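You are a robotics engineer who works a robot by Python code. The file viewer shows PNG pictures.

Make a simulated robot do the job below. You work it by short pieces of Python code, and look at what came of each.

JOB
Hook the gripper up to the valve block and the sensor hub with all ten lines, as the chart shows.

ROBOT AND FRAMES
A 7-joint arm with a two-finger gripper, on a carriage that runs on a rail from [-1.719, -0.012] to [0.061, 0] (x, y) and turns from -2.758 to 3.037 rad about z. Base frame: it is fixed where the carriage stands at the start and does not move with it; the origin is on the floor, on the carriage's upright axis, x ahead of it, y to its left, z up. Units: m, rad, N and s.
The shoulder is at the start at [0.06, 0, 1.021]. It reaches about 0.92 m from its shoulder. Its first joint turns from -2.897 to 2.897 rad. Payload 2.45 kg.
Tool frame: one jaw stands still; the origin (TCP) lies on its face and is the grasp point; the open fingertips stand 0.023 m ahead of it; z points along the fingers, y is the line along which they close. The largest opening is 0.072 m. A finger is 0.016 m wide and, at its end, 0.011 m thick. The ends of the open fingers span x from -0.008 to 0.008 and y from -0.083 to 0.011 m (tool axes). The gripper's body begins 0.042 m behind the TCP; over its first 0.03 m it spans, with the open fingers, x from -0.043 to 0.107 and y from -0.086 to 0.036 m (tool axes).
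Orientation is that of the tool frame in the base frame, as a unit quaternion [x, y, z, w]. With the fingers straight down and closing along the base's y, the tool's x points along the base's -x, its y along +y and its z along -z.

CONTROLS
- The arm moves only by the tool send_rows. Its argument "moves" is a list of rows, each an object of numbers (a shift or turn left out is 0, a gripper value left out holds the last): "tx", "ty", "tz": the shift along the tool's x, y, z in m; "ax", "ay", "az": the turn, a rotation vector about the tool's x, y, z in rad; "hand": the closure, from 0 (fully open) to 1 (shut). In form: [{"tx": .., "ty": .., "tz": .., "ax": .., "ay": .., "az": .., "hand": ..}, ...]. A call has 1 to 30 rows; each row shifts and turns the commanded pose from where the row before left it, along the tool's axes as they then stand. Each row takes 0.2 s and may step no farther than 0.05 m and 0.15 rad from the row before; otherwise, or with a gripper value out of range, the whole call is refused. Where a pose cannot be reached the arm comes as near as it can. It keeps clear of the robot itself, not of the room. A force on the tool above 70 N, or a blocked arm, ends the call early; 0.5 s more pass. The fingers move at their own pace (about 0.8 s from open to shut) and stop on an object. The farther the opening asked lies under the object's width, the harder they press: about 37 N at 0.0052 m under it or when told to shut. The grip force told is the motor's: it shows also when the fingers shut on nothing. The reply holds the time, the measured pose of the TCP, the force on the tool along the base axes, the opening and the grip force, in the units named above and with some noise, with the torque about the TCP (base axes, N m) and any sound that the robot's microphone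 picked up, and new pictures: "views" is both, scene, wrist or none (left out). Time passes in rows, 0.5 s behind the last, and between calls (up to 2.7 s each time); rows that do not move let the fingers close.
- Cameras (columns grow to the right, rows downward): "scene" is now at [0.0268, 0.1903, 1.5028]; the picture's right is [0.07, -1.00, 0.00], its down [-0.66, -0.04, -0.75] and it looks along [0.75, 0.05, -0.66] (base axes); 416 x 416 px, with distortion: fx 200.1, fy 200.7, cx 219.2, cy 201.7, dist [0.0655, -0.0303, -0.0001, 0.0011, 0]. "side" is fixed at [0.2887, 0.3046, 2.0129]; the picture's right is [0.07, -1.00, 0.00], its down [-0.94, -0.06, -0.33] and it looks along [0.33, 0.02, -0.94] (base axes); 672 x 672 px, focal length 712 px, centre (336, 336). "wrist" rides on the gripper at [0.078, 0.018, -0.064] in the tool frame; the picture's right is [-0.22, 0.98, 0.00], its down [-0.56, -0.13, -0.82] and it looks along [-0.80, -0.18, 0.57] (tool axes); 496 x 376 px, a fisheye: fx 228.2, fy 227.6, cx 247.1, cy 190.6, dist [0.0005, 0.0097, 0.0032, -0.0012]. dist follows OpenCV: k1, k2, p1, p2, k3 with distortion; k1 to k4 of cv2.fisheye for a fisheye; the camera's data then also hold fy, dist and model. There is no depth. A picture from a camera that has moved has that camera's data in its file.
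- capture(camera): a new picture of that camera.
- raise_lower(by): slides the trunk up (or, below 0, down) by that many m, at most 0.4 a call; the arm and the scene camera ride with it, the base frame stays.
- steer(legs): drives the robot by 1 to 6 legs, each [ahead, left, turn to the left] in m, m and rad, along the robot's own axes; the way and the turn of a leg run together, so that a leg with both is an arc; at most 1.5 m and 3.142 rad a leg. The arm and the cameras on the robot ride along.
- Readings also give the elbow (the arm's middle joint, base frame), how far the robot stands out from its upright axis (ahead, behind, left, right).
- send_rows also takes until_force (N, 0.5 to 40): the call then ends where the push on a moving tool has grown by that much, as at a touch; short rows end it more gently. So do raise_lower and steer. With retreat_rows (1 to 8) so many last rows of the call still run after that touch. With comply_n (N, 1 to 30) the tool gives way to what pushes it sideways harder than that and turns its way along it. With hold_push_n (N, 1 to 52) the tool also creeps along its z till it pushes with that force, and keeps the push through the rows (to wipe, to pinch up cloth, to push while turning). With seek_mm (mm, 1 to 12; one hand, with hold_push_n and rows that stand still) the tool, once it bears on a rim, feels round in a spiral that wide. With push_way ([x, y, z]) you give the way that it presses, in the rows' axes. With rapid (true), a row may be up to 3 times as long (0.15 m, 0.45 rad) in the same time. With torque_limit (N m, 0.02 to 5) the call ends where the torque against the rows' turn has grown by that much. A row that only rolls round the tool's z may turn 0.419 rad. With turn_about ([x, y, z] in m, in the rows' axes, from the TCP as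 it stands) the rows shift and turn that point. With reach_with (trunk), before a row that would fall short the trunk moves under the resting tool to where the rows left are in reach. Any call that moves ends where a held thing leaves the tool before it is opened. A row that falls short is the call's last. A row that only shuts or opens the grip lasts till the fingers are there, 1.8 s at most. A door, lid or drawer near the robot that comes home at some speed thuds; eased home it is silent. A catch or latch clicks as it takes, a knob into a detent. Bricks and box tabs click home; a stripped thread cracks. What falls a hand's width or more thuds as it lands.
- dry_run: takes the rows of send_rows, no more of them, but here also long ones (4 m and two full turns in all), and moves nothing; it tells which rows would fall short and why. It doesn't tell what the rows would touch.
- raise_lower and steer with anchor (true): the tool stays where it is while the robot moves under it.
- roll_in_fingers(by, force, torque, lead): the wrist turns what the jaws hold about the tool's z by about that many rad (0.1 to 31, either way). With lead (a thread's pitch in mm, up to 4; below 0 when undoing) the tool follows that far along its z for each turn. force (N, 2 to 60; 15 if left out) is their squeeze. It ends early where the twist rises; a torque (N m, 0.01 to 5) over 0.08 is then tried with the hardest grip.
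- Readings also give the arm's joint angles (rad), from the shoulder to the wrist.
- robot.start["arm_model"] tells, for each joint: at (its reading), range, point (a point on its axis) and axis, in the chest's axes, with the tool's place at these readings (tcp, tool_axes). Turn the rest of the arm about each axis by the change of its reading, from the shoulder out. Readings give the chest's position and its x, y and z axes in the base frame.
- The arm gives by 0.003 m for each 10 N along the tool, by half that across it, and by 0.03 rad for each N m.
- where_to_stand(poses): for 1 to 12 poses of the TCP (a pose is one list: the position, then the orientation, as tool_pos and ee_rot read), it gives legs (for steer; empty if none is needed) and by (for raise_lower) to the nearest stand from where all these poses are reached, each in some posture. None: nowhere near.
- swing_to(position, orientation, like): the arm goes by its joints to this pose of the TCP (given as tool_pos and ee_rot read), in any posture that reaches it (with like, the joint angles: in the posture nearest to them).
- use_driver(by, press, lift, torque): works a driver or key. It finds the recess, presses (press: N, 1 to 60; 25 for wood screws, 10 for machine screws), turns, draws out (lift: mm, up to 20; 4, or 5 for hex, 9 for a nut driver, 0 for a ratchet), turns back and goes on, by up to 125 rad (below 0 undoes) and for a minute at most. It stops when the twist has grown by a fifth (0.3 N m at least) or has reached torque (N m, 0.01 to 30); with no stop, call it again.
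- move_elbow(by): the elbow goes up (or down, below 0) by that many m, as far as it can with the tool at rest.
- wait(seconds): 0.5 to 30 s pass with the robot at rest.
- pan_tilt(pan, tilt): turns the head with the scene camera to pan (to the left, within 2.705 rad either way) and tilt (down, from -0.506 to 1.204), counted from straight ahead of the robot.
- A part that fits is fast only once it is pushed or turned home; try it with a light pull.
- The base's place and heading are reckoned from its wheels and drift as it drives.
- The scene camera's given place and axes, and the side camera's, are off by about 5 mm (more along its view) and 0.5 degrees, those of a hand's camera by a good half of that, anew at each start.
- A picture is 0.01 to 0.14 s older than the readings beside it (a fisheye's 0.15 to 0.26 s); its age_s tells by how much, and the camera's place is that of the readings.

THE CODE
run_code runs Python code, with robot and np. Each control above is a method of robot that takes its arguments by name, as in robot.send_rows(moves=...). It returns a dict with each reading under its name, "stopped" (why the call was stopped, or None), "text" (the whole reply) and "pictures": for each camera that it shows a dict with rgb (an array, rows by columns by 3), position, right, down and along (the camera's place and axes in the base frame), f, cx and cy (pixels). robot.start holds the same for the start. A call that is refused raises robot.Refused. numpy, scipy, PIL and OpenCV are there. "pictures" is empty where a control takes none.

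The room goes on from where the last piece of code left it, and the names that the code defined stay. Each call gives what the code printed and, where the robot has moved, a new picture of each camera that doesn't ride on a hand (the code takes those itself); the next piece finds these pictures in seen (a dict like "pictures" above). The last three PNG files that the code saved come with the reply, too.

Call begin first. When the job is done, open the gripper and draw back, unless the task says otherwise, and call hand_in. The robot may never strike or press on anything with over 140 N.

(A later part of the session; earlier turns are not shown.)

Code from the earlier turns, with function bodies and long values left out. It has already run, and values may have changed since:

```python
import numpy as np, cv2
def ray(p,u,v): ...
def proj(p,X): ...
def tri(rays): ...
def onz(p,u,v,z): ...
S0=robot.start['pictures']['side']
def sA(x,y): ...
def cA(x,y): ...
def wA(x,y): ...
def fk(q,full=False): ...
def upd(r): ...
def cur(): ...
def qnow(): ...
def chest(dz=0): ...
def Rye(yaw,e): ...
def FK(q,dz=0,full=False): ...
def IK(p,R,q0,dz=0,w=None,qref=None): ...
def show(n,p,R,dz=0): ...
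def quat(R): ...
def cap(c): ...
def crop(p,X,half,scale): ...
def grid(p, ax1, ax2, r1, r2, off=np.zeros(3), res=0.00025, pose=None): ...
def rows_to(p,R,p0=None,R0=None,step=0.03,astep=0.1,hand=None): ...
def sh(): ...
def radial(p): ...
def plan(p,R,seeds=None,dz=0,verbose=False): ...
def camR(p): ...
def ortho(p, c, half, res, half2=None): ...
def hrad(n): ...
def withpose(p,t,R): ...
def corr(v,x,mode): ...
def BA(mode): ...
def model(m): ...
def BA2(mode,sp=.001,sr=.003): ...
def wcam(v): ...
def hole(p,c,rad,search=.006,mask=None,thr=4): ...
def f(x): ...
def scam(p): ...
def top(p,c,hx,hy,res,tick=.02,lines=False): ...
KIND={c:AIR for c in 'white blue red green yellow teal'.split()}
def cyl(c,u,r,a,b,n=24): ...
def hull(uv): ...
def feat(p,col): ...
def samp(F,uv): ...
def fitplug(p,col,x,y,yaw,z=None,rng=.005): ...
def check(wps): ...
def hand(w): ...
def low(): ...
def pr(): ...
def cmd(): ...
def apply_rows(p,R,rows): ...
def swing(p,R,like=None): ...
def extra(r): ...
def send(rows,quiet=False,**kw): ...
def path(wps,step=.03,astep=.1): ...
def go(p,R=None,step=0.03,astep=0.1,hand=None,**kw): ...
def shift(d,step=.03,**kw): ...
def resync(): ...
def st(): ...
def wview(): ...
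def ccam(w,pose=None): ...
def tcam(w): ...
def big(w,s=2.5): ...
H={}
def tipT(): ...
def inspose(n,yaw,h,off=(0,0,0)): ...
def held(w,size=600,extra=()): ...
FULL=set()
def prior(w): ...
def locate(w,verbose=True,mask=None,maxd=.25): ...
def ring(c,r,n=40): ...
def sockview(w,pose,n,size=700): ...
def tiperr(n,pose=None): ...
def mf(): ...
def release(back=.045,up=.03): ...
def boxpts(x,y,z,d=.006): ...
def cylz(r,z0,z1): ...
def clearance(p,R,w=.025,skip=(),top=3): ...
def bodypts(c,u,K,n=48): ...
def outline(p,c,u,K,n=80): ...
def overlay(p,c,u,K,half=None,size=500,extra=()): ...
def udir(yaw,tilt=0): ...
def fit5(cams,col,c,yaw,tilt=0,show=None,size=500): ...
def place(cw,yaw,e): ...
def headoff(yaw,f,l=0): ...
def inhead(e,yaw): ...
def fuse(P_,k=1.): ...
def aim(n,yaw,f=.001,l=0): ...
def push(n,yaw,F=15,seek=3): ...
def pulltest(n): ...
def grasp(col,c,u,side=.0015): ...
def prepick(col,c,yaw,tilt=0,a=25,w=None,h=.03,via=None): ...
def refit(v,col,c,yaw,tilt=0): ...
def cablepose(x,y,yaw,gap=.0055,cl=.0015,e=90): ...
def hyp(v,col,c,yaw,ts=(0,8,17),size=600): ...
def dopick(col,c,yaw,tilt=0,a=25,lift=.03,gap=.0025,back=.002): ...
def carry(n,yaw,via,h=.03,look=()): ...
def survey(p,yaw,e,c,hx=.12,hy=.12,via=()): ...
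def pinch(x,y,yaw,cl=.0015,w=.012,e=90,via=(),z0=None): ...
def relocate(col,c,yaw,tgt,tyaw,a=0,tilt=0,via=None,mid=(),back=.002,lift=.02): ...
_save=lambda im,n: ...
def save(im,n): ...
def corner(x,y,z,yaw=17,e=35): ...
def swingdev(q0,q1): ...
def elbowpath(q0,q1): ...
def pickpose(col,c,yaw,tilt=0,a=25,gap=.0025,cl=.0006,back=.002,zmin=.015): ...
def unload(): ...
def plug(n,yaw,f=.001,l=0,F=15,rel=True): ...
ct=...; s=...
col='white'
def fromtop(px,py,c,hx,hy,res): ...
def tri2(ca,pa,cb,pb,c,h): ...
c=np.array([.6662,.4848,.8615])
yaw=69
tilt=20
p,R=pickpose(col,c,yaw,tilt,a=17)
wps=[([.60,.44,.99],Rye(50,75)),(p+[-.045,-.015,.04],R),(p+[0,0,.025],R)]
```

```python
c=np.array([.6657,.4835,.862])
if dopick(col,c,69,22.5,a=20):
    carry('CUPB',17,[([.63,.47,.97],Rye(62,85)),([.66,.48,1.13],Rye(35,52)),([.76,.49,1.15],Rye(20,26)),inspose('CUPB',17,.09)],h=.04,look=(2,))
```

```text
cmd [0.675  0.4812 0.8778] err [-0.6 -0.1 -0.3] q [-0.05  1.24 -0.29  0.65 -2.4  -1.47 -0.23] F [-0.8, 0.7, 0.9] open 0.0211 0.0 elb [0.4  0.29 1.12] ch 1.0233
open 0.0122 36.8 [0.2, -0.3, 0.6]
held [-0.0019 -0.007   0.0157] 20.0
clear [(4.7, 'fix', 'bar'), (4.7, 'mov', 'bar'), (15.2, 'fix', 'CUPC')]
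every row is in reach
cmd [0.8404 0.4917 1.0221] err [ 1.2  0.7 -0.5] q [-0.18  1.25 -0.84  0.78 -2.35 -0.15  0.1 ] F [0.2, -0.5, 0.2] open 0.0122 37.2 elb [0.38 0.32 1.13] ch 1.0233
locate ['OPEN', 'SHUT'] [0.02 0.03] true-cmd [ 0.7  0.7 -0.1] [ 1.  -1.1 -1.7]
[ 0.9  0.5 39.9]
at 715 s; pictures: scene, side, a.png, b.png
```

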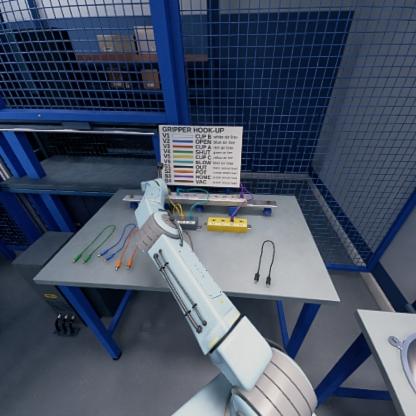

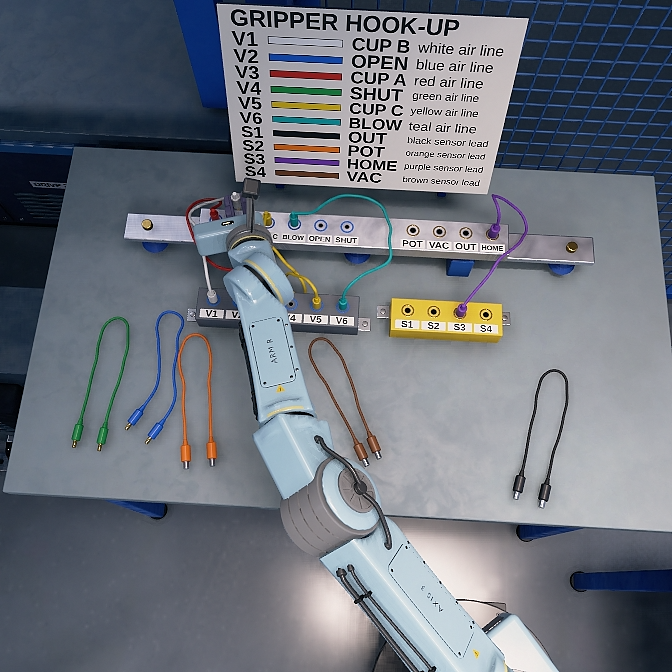

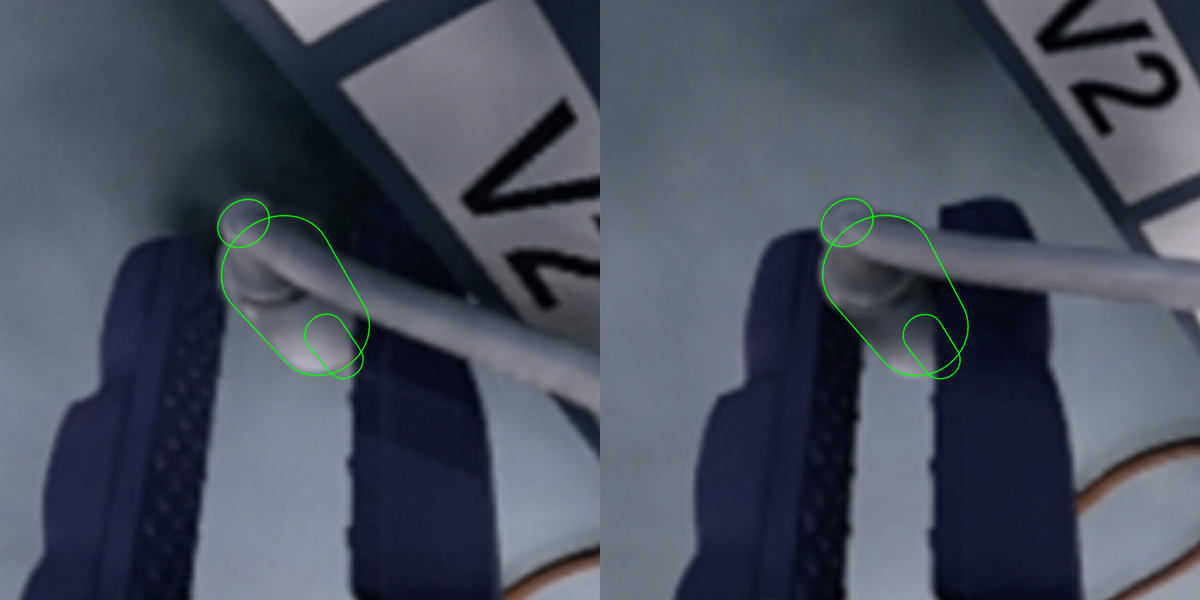

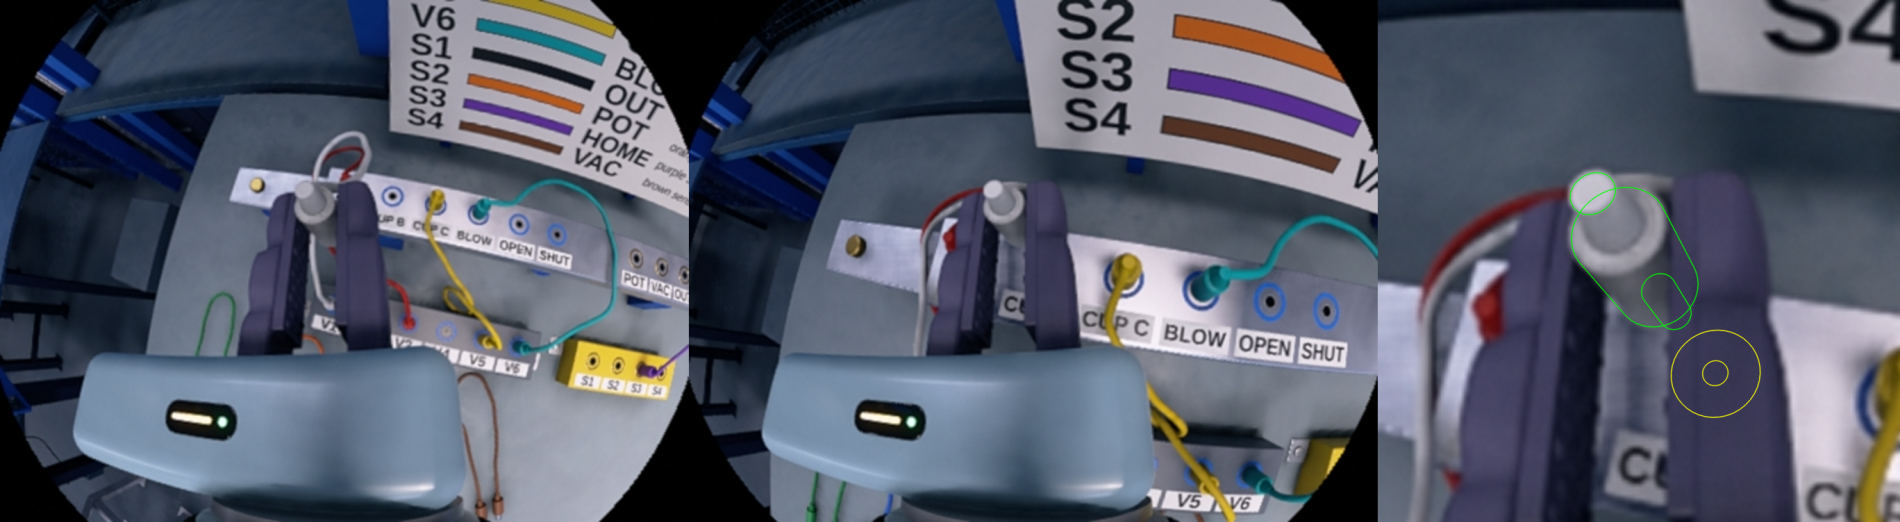

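```python
import inspect
st()
print(H, FULL)
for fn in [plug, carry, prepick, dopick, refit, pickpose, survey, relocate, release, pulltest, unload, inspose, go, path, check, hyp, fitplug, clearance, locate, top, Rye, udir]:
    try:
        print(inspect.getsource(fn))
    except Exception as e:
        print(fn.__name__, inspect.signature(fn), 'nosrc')
```

```text
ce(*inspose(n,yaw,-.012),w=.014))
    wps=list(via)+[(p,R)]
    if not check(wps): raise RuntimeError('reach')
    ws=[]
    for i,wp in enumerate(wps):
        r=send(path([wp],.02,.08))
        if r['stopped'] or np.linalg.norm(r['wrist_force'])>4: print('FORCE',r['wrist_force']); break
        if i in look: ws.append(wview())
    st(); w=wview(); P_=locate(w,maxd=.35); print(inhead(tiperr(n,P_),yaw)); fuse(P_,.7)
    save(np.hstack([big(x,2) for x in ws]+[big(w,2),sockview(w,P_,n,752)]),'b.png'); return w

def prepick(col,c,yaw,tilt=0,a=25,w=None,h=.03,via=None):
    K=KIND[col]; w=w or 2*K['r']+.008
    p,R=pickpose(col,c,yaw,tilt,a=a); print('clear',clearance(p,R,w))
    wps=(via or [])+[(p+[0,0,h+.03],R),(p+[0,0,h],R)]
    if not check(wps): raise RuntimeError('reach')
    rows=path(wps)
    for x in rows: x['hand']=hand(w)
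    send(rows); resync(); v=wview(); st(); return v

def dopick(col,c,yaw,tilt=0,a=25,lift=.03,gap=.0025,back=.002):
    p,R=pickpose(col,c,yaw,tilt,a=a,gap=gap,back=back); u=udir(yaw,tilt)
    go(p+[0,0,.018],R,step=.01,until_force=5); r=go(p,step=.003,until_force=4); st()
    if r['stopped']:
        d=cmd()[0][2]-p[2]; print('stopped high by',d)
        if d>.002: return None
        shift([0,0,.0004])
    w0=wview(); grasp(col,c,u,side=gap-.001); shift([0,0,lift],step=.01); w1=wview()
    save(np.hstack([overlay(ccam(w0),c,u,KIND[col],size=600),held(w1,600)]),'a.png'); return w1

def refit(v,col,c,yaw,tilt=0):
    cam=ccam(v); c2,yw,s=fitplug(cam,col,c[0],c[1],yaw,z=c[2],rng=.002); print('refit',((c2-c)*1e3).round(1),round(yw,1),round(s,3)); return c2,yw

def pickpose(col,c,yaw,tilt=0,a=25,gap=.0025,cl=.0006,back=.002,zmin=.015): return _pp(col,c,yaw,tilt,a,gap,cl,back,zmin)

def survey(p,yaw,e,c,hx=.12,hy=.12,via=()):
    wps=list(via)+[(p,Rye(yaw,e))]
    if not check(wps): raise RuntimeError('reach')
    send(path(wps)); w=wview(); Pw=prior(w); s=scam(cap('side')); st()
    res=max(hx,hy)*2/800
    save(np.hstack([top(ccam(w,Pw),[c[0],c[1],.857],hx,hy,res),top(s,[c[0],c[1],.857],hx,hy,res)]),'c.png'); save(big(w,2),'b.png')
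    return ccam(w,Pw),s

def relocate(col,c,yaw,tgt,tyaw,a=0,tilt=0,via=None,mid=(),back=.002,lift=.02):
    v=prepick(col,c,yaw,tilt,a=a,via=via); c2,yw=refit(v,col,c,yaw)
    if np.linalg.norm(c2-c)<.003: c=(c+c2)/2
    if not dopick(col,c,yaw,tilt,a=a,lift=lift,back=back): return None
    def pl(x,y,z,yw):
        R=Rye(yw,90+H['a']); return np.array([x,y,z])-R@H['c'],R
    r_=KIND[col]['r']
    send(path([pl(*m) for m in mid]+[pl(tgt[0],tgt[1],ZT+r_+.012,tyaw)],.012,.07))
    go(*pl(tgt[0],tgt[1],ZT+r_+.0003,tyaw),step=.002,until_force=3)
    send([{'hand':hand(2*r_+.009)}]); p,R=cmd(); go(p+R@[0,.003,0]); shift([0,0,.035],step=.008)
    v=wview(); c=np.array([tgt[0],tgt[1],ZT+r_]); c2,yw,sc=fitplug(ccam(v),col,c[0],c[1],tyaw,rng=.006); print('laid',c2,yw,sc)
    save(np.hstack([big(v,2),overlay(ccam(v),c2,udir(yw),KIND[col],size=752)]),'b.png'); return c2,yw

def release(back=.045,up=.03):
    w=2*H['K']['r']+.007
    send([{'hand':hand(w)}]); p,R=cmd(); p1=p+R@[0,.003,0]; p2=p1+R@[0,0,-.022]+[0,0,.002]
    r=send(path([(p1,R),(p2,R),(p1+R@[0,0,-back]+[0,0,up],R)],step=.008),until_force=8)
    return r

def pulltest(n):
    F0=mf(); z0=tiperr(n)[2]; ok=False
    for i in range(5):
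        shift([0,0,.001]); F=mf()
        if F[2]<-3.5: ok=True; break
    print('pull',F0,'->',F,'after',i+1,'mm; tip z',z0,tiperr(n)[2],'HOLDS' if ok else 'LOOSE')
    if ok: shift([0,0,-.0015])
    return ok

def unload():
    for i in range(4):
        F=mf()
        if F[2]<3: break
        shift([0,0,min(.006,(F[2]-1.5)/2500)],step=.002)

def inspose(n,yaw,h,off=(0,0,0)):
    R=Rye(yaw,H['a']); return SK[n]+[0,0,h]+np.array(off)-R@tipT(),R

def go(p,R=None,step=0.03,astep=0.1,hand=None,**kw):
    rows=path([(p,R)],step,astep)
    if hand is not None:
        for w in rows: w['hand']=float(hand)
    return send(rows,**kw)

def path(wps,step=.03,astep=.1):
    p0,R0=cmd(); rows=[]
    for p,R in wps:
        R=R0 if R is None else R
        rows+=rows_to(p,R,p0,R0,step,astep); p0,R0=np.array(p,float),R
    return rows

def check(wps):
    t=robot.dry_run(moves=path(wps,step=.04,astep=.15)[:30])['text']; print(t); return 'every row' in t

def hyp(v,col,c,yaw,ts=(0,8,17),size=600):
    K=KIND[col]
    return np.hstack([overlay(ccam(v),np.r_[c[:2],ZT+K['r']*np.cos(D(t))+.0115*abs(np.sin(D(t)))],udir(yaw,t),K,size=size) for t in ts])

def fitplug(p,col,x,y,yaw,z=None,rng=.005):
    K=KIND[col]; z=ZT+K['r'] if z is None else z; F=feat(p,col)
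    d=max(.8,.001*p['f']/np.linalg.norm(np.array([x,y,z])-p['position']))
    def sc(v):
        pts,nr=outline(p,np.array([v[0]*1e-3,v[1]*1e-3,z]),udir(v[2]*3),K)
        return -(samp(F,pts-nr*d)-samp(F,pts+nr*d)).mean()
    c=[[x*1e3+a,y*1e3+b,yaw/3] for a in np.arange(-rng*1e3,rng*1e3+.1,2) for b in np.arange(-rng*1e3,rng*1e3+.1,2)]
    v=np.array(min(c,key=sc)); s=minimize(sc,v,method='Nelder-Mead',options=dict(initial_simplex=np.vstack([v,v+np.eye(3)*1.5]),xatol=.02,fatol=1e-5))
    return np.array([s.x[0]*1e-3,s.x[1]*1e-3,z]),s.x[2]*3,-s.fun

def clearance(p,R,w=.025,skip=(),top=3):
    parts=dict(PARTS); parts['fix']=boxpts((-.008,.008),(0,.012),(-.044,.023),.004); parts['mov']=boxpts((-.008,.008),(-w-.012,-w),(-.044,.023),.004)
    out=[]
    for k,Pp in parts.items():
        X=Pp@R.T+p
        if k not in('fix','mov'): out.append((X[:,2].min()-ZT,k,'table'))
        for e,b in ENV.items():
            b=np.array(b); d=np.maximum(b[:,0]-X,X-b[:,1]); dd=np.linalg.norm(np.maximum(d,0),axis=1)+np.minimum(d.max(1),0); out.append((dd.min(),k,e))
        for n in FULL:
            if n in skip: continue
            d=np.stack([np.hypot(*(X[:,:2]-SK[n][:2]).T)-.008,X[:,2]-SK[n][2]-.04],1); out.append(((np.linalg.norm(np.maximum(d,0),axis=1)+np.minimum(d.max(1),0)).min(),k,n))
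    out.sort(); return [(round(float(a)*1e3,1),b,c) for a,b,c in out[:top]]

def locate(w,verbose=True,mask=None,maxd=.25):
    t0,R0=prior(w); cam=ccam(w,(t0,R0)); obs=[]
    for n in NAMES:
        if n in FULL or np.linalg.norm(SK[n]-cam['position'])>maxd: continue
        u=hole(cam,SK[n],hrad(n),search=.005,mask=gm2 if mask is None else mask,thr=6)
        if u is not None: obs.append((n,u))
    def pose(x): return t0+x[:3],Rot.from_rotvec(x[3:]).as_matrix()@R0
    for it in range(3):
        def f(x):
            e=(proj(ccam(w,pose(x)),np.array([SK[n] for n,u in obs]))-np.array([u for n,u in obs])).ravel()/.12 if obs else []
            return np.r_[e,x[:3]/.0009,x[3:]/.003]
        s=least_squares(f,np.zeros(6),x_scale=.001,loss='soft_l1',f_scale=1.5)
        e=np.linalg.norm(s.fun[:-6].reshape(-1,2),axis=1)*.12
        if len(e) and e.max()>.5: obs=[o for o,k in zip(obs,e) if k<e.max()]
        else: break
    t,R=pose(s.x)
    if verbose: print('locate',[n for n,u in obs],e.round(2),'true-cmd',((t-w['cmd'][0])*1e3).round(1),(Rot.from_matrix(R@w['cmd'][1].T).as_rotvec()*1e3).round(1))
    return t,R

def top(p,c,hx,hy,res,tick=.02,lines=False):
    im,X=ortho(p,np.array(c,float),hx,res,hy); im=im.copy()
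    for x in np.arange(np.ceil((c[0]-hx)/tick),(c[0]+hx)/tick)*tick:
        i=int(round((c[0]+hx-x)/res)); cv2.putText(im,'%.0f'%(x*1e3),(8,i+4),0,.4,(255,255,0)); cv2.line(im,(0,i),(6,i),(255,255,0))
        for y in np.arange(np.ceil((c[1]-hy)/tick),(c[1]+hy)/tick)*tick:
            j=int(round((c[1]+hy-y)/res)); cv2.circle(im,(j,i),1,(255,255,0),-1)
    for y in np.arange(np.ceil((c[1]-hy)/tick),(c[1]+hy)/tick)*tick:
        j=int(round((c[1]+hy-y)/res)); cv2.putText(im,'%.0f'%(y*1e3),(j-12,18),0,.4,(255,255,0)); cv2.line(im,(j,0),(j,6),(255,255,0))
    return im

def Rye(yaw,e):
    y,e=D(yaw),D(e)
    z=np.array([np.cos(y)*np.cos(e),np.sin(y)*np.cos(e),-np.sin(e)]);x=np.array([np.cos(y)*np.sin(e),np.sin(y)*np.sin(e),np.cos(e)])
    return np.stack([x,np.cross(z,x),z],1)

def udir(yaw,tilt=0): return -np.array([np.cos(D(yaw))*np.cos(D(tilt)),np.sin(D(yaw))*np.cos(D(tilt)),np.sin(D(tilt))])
at 715 s; pictures: none, as the robot has not moved
```

```python
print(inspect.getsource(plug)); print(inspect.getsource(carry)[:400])
ok=plug('CUPB',17,f=.0008); print(ok, FULL)
```

```text
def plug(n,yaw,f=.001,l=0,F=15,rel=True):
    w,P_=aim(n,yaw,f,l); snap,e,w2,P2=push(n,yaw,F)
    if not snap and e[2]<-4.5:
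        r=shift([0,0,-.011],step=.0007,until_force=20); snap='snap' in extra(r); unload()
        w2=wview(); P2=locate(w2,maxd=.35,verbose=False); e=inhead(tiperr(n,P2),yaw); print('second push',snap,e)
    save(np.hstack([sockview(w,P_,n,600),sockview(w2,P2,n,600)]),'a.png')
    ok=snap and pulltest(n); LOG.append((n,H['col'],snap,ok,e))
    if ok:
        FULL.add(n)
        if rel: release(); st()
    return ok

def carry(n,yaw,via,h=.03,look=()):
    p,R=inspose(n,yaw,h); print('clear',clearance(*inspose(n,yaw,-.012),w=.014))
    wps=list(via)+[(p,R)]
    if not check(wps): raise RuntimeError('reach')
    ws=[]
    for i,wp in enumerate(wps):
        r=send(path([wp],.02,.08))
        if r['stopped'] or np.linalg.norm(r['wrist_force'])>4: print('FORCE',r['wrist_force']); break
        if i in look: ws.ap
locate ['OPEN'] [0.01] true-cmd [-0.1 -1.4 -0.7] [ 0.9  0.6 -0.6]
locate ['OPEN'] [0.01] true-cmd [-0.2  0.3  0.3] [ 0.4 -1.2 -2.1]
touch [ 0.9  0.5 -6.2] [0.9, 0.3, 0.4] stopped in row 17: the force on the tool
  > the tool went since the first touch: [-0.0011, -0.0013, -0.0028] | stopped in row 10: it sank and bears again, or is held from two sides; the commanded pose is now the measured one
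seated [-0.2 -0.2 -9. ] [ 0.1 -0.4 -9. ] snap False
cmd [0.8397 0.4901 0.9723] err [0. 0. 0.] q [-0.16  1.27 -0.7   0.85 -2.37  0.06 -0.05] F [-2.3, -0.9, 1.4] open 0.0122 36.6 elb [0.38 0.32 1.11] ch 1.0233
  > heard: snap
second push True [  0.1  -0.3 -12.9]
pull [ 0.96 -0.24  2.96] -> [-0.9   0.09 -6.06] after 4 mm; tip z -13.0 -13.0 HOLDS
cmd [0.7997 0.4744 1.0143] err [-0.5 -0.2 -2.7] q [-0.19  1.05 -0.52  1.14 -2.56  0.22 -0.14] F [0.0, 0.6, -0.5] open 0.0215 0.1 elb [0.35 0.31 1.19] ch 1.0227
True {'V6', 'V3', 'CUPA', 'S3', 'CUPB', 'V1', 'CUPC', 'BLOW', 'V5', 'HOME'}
at 752 s; pictures: scene, side, a.png
```

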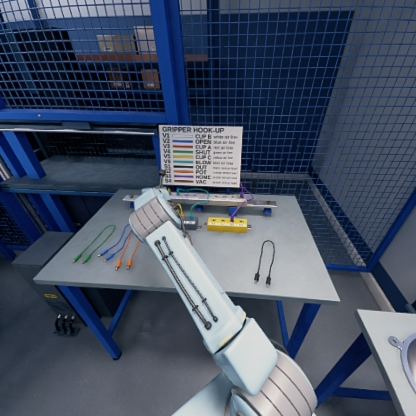

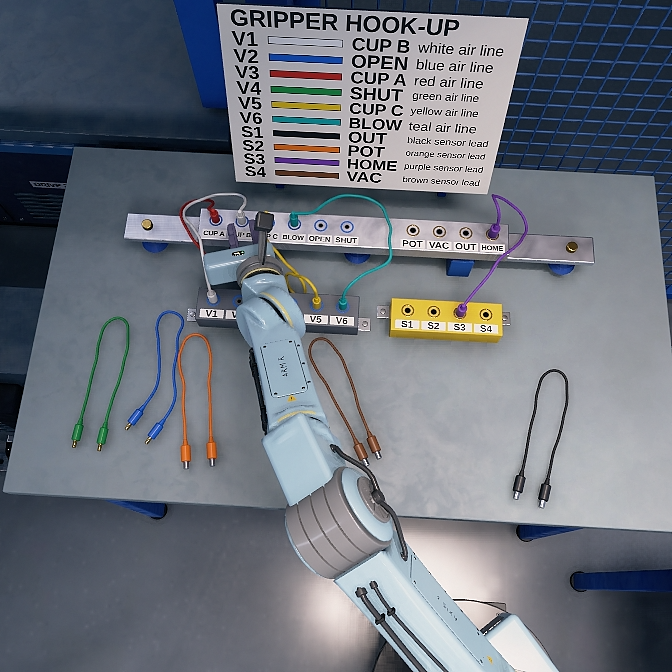

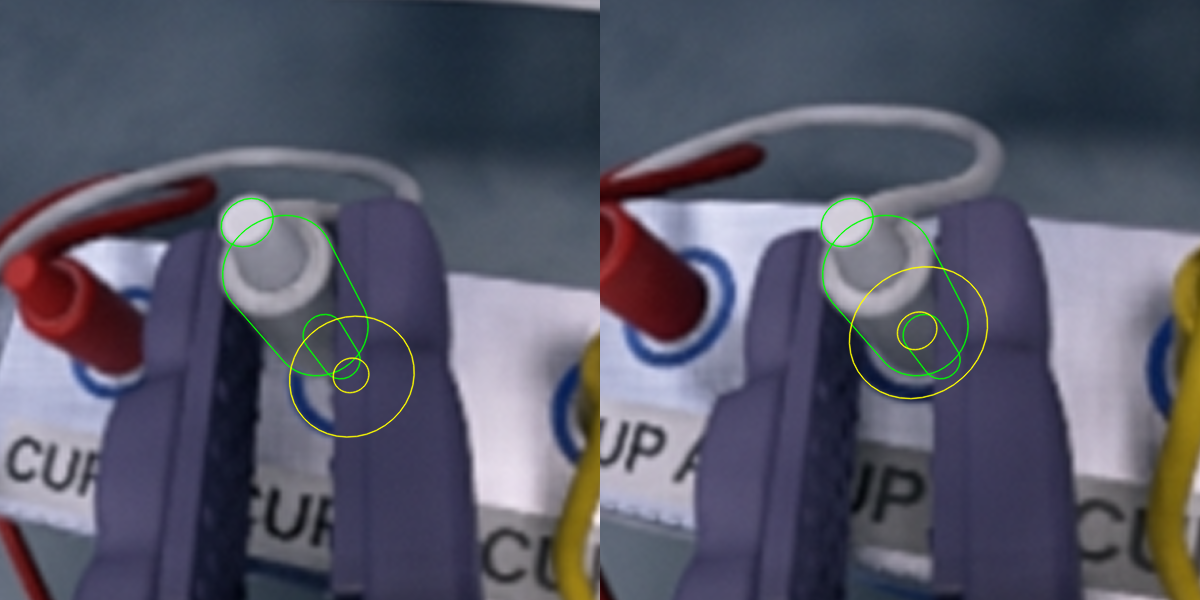

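```python
cw,cs=survey([.50,.27,1.02],28,100,[.58,.29],hx=.13,hy=.13,via=[([.70,.45,1.12],Rye(15,40)),([.56,.33,1.14],Rye(22,80))])
for x,y in [(.497,.283),(.508,.259)]:
    print(fitplug(cw,'brown',x,y,28,rng=.006), fitplug(scam(S0),'brown',x,y,28,rng=.006))
```

```text
every row is in reach
cmd [0.5  0.27 1.02] err [ 0.7  0.9 -2.8] q [-0.39  0.58 -0.78  1.79 -2.35 -1.34  0.03] F [0.1, 0.0, -0.5] open 0.0215 0.1 elb [0.24 0.24 1.35] ch 1.0227
(array([0.4944, 0.2805, 0.858 ]), np.float64(27.61810104781827), np.float64(0.2241579703987142)) (array([0.4989, 0.2846, 0.858 ]), np.float64(32.236407277063705), np.float64(0.33082082578148564))
(array([0.5079, 0.2601, 0.858 ]), np.float64(25.443077709282313), np.float64(0.22881875118010386)) (array([0.5088, 0.2614, 0.858 ]), np.float64(25.20999373877242), np.float64(0.33486090172808114))
at 756 s; pictures: scene, side, c.png, b.png
```

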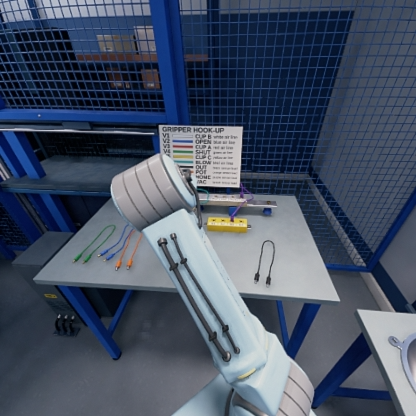

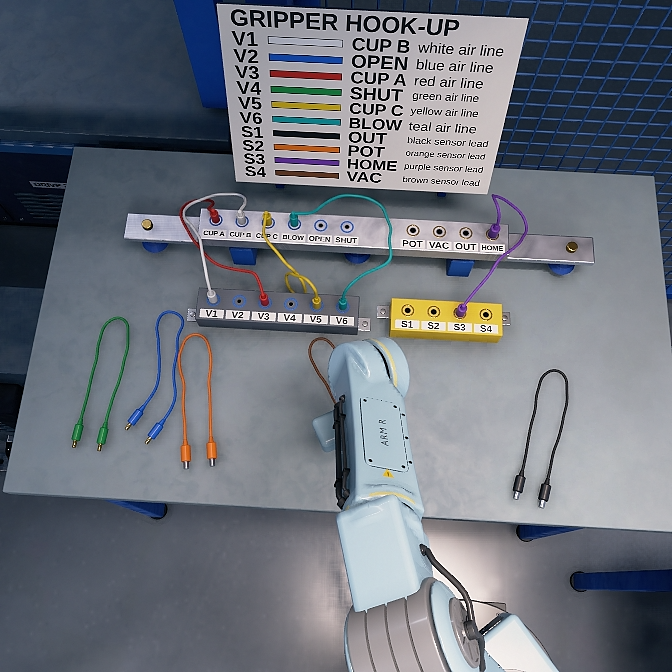

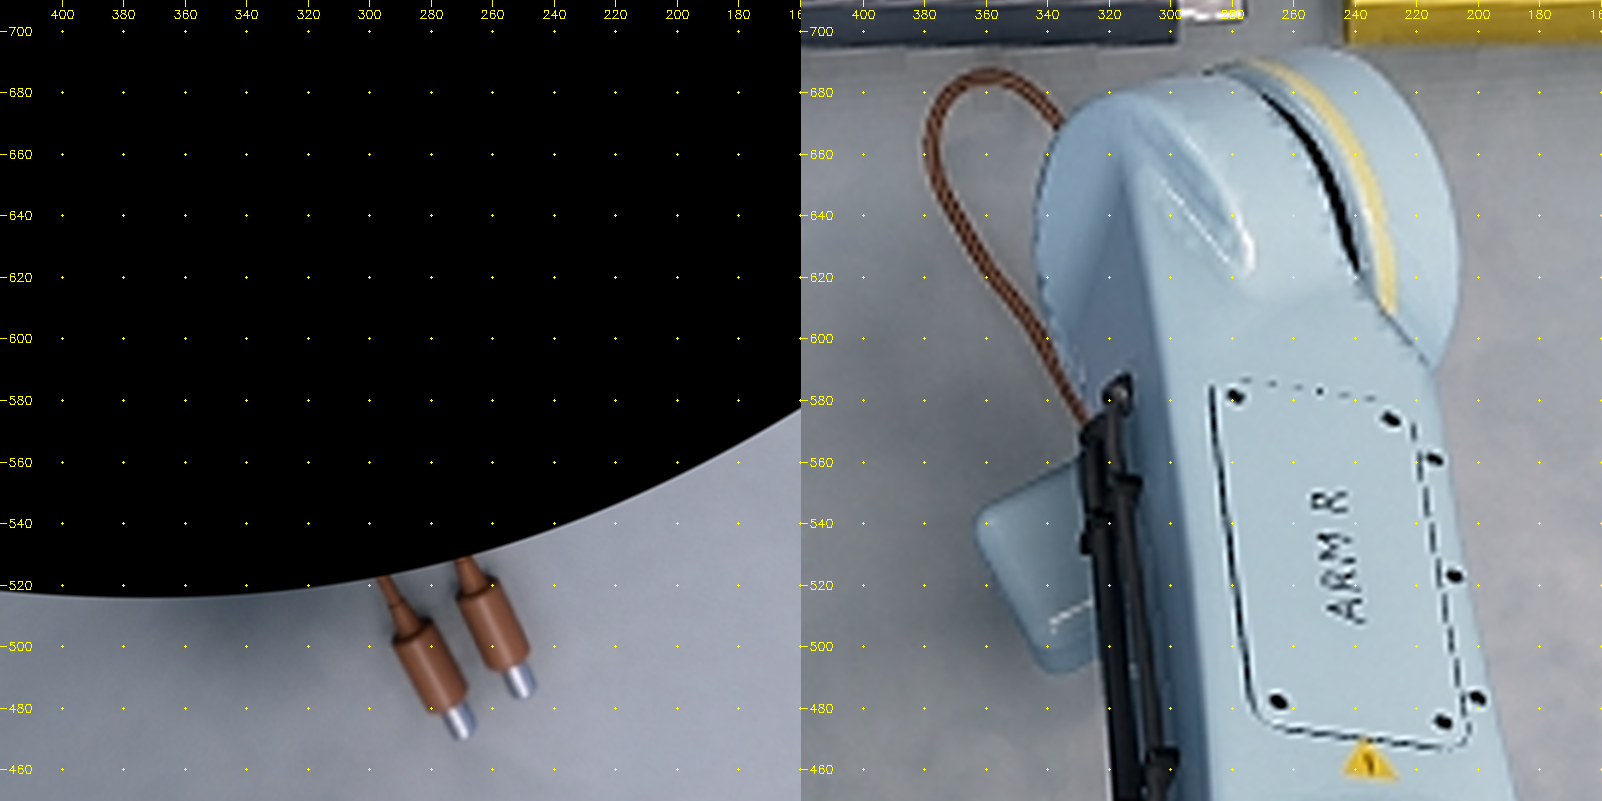

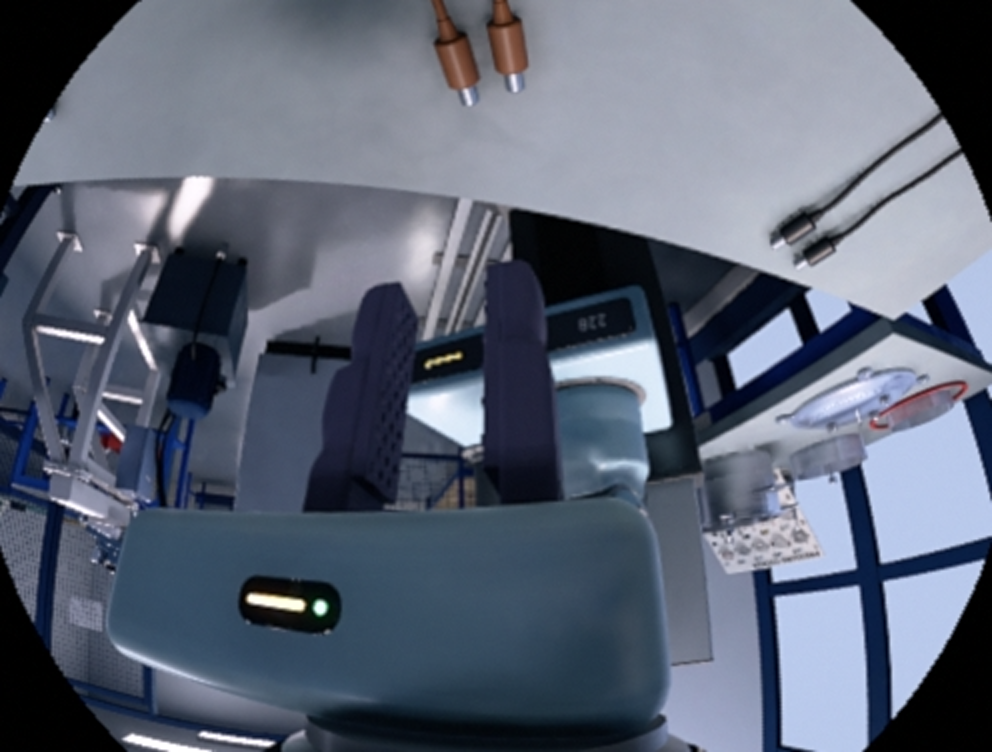

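```python
cR=np.array([.508,.2603,.858]); yR=25.4
def pinpose(c,yaw,along=.025,gap=.0065,cl=.001):
    g=c+udir(yaw)*along; return cablepose(g[0],g[1],yaw,gap=gap,cl=cl,e=90)
p,R=pinpose(cR,yR)
wps=[(p+[0,0,.03],R)]
if check(wps):
    rows=path(wps)
    for k in rows: k['hand']=hand(.0125)
    send(rows); resync(); v=wview(); st()
    cR2,yR2=refit(v,'brown',cR,yR); cL,yL,s=fitplug(ccam(v),'brown',.4955,.2815,30,rng=.003); print(cL,yL,s)
    save(np.hstack([big(v,2),overlay(ccam(v),cR2,udir(yR2),KIND['brown'],size=752)]),'b.png')
```

```text
every row is in reach
cmd [0.4882 0.2437 0.904 ] err [ 0.3 -0.   0.6] q [-0.32  0.65 -0.68  2.09 -2.25 -0.74 -0.41] F [-1.5, 0.9, -0.6] open 0.0123 0.1 elb [0.27 0.25 1.33] ch 1.0227
refit [-0.1 -0.3  0. ] 25.0 0.284
[0.4946 0.2799 0.858 ] 28.085436073059547 0.2472592264981776
at 759 s; pictures: scene, side, b.png
```

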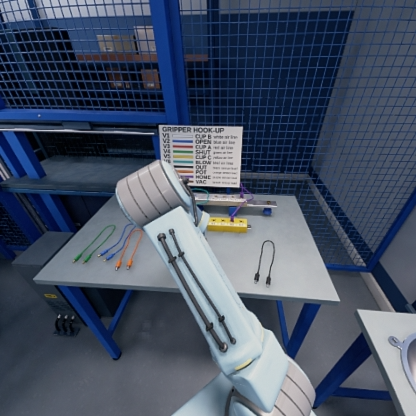

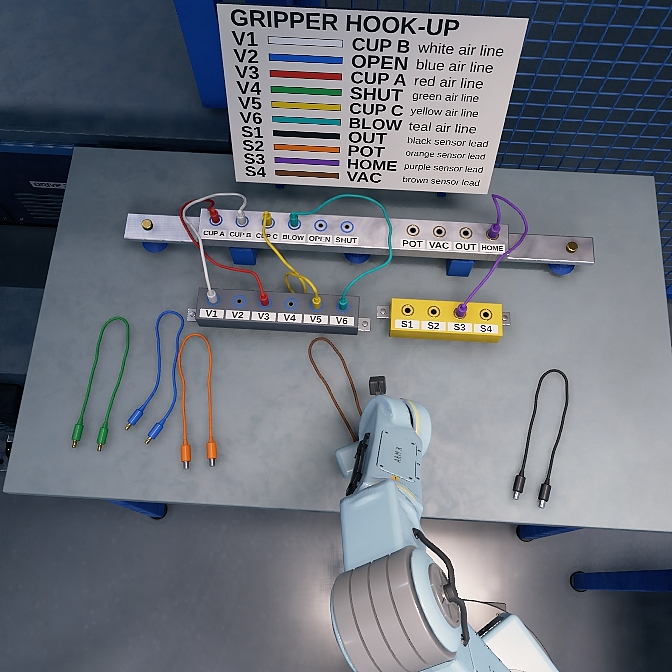

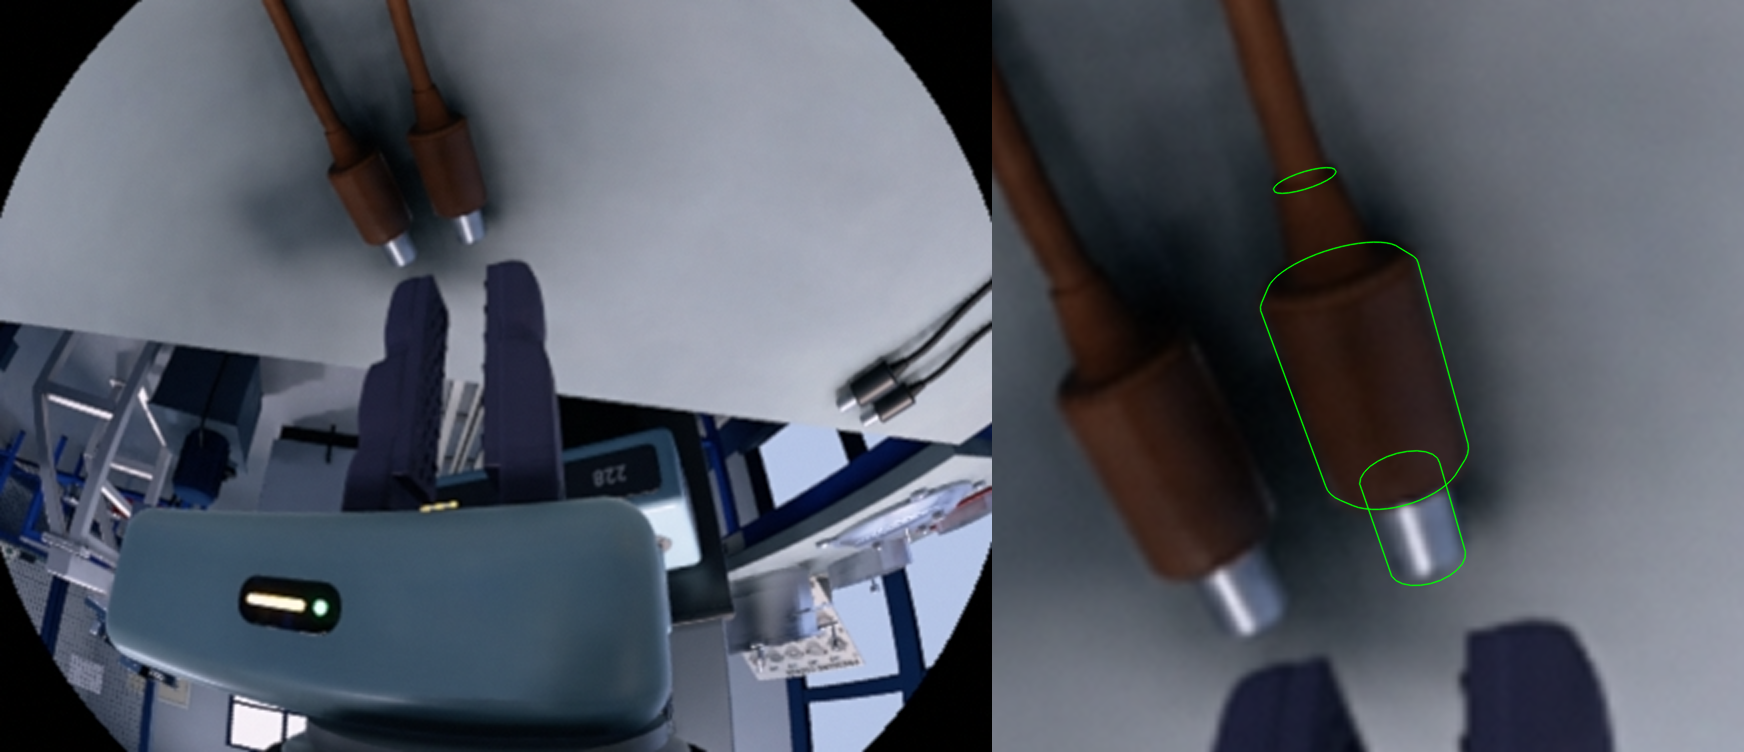

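```python
p,R=pinpose(cR2,25.2,along=.0245,gap=.0066,cl=.0013)
r=go(p,R,step=.003,until_force=4); st(); w0=wview()
if not r['stopped']:
    go(p+R@[0,-.0015,0]); send([{'hand':hand(.005)}]); r=send([{}]); print(r['opening'],r['grip_force'])
    shift([0,0,.002]); 
    cN=cR2+np.array([.006,-.026,0]); yN=12
    p,R=pinpose(cN,yN,along=.0245,gap=.0051,cl=.0033); go(p,R,step=.005,astep=.05)
    go(p-[0,0,.002],step=.001,until_force=3); w1=wview()
    send([{'hand':hand(.015)}]); p,R=cmd(); go(p+R@[0,.003,0]); shift([0,0,.03],step=.006)
    v=wview(); cR3,yR3,s=fitplug(ccam(v),'brown',cN[0],cN[1],yN,rng=.006); print(cR3,yR3,s)
    cL,yL,s=fitplug(ccam(v),'brown',.4946,.2799,29,rng=.004); print(cL,yL,s)
    save(np.hstack([big(w0,1.3),big(w1,1.3),big(v,1.3)]),'b.png')
```

```text
cmd [0.4886 0.2436 0.8743] err [ 0.6  0.1 -0.9] q [-0.28  0.7  -0.62  2.1  -2.2  -0.67 -0.49] F [-0.2, 0.1, 0.0] open 0.0123 0.0 elb [0.29 0.26 1.31] ch 1.0227
0.0076 25.0
  > stopped in row 3: the force on the tool changed by as much as was asked; the commanded pose now lies on the row's line, as far along as the tool got
[0.5116 0.2341 0.858 ] 19.20946442638401 0.274273326347183
[0.4941 0.2799 0.858 ] 23.904535079400375 0.2319890614304699
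at 771 s; pictures: scene, side, b.png
```

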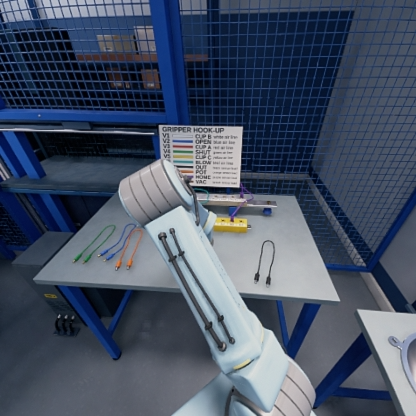

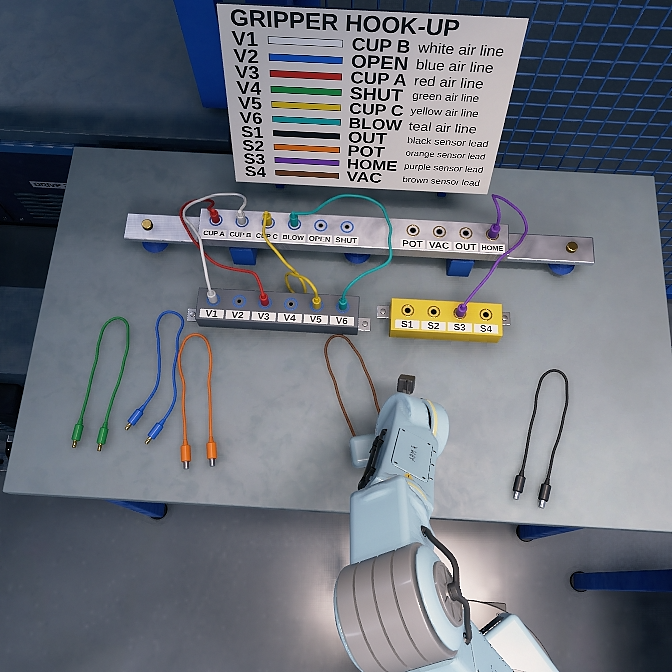

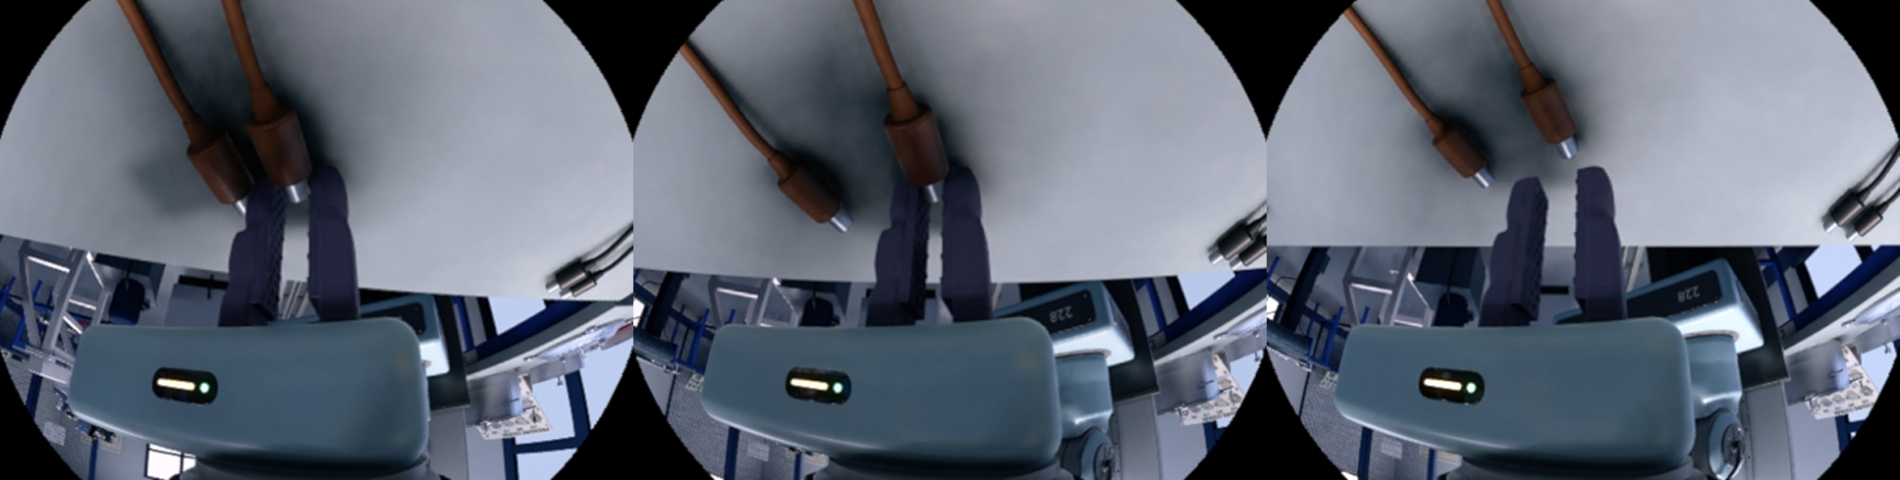

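```python
v=prepick('brown',cR3,17,a=24); c2,yw=refit(v,'brown',cR3,17)
save(np.hstack([big(v,2),overlay(ccam(v),c2,udir(yw),KIND['brown'],size=752)]),'b.png')
if np.linalg.norm(c2-cR3)<.003:
    dopick('brown',(c2+cR3)/2,(yw+yR3)/2,a=24)
```

```text
clear [(39.0, 'cam', 'table'), (43.6, 'cam', 'hub'), (55.3, 'housing', 'table')]
every row is in reach
cmd [0.5238 0.2268 0.9049] err [ 0.7 -0.  -0.1] q [-0.16  0.84 -0.67  1.73 -2.23 -1.43  0.06] F [0.1, 0.4, -0.4] open 0.0235 0.0 elb [0.34 0.27 1.27] ch 1.0227
refit [-0.4  0.6  0. ] 18.0 0.225
cmd [0.5238 0.2275 0.8749] err [-0.7  0.4  0.4] q [-0.15  0.9  -0.65  1.74 -2.23 -1.37  0.  ] F [-0.7, -0.1, 0.2] open 0.0235 0.0 elb [0.35 0.27 1.25] ch 1.0227
open 0.0145 37.3 [0.4, -0.2, -0.2]
held [-0.0018 -0.008   0.0193] 24.0
at 782 s; pictures: scene, side, b.png, a.png
```

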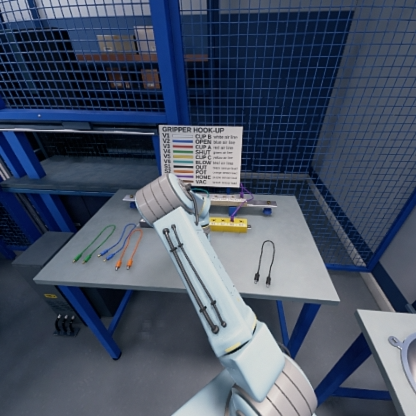

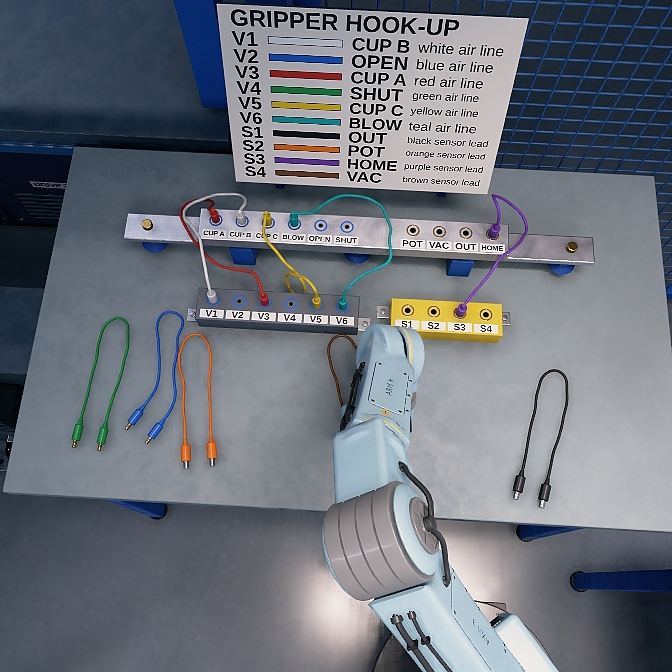

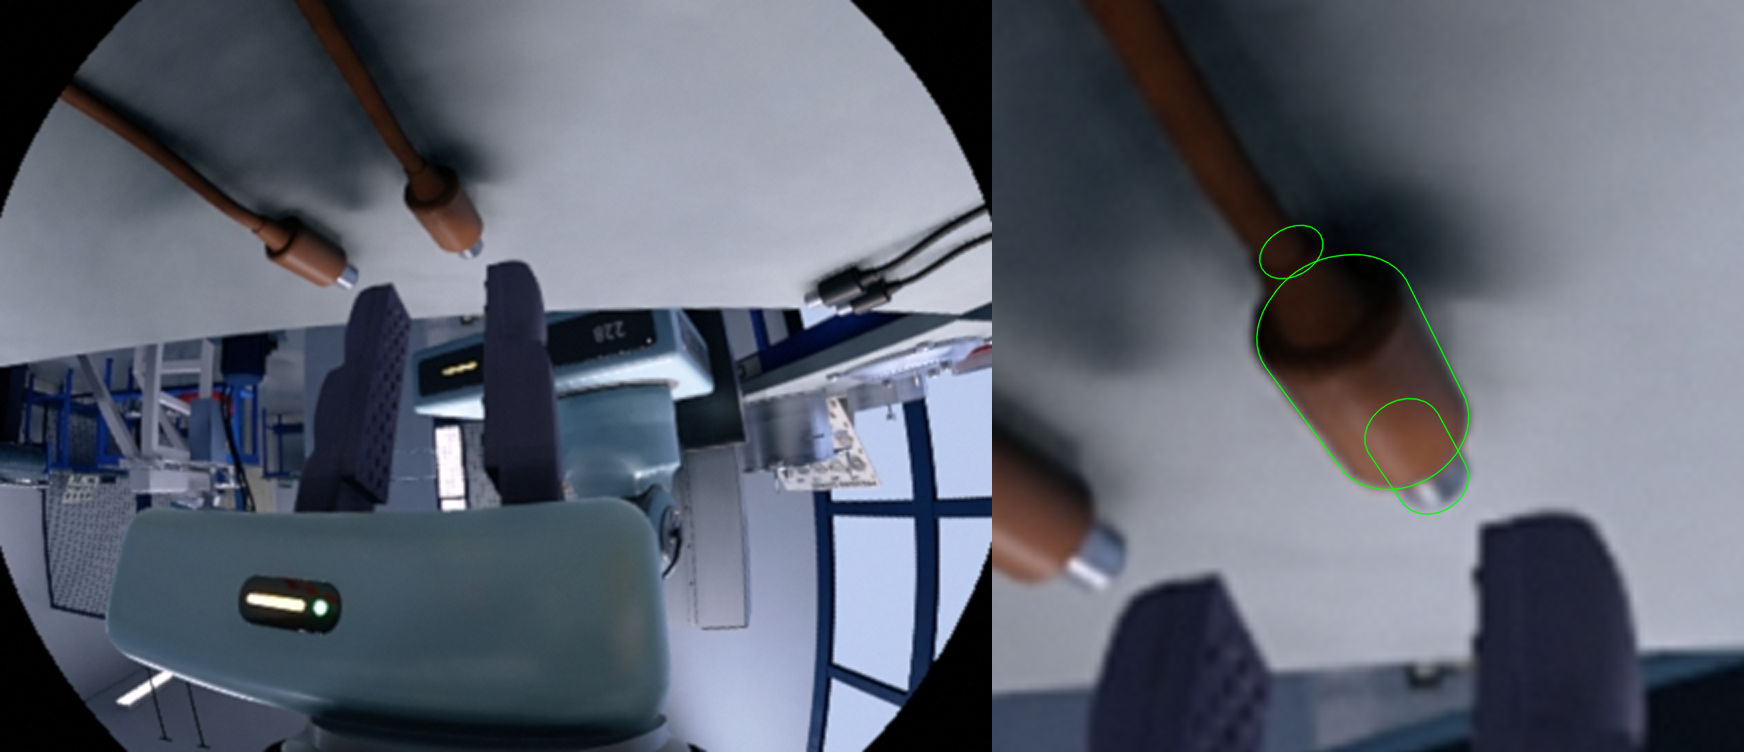

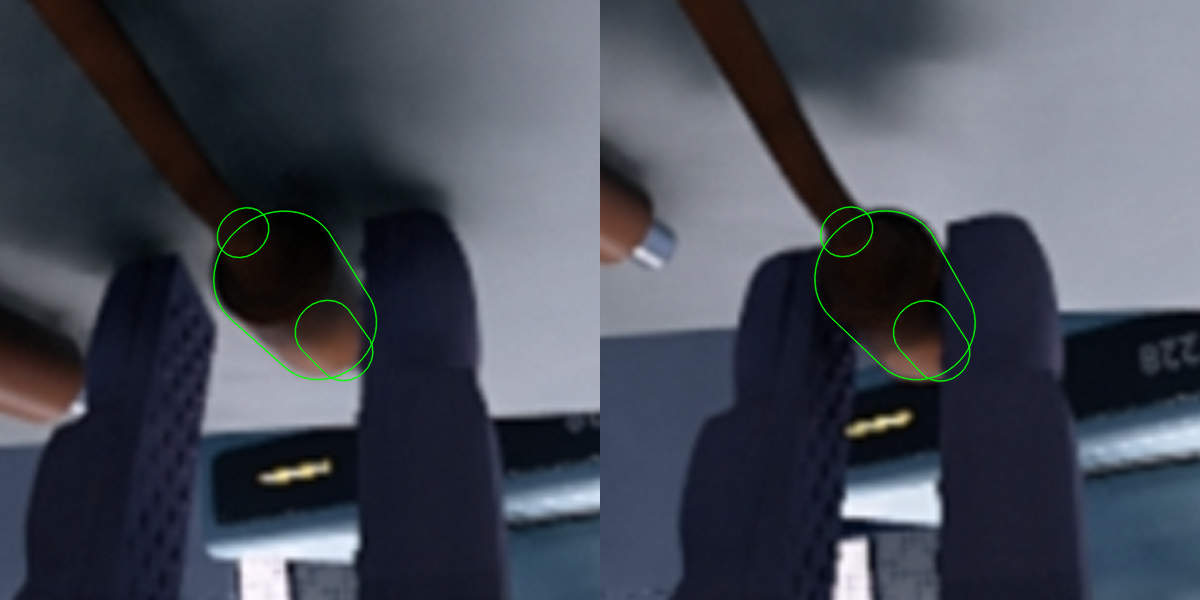

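```python
w=carry('S4',28,[([.54,.20,.95],Rye(20,98)),([.60,.13,.97],Rye(25,60)),([.67,.07,.98],Rye(28,30))],h=.025,look=(2,))
```

```text
clear [(5.8, 'fix', 'hub'), (5.8, 'mov', 'hub'), (16.7, 'mov', 'S3')]
every row is in reach
cmd [0.7233 0.0688 0.9495] err [-0.5  0.5  1.2] q [ 0.6   0.75 -0.26  1.96 -0.51 -1.07 -2.37] F [-1.0, 0.1, -0.5] open 0.0145 36.8 elb [0.41 0.05 1.3 ] ch 1.0227
locate ['S1', 'S2', 'SHUT'] [0.07 0.04 0.04] true-cmd [-1.4  0.3  1. ] [ 4.2  0.3 -0.6]
[-1.   1.  26.1]
at 791 s; pictures: scene, side, b.png
```

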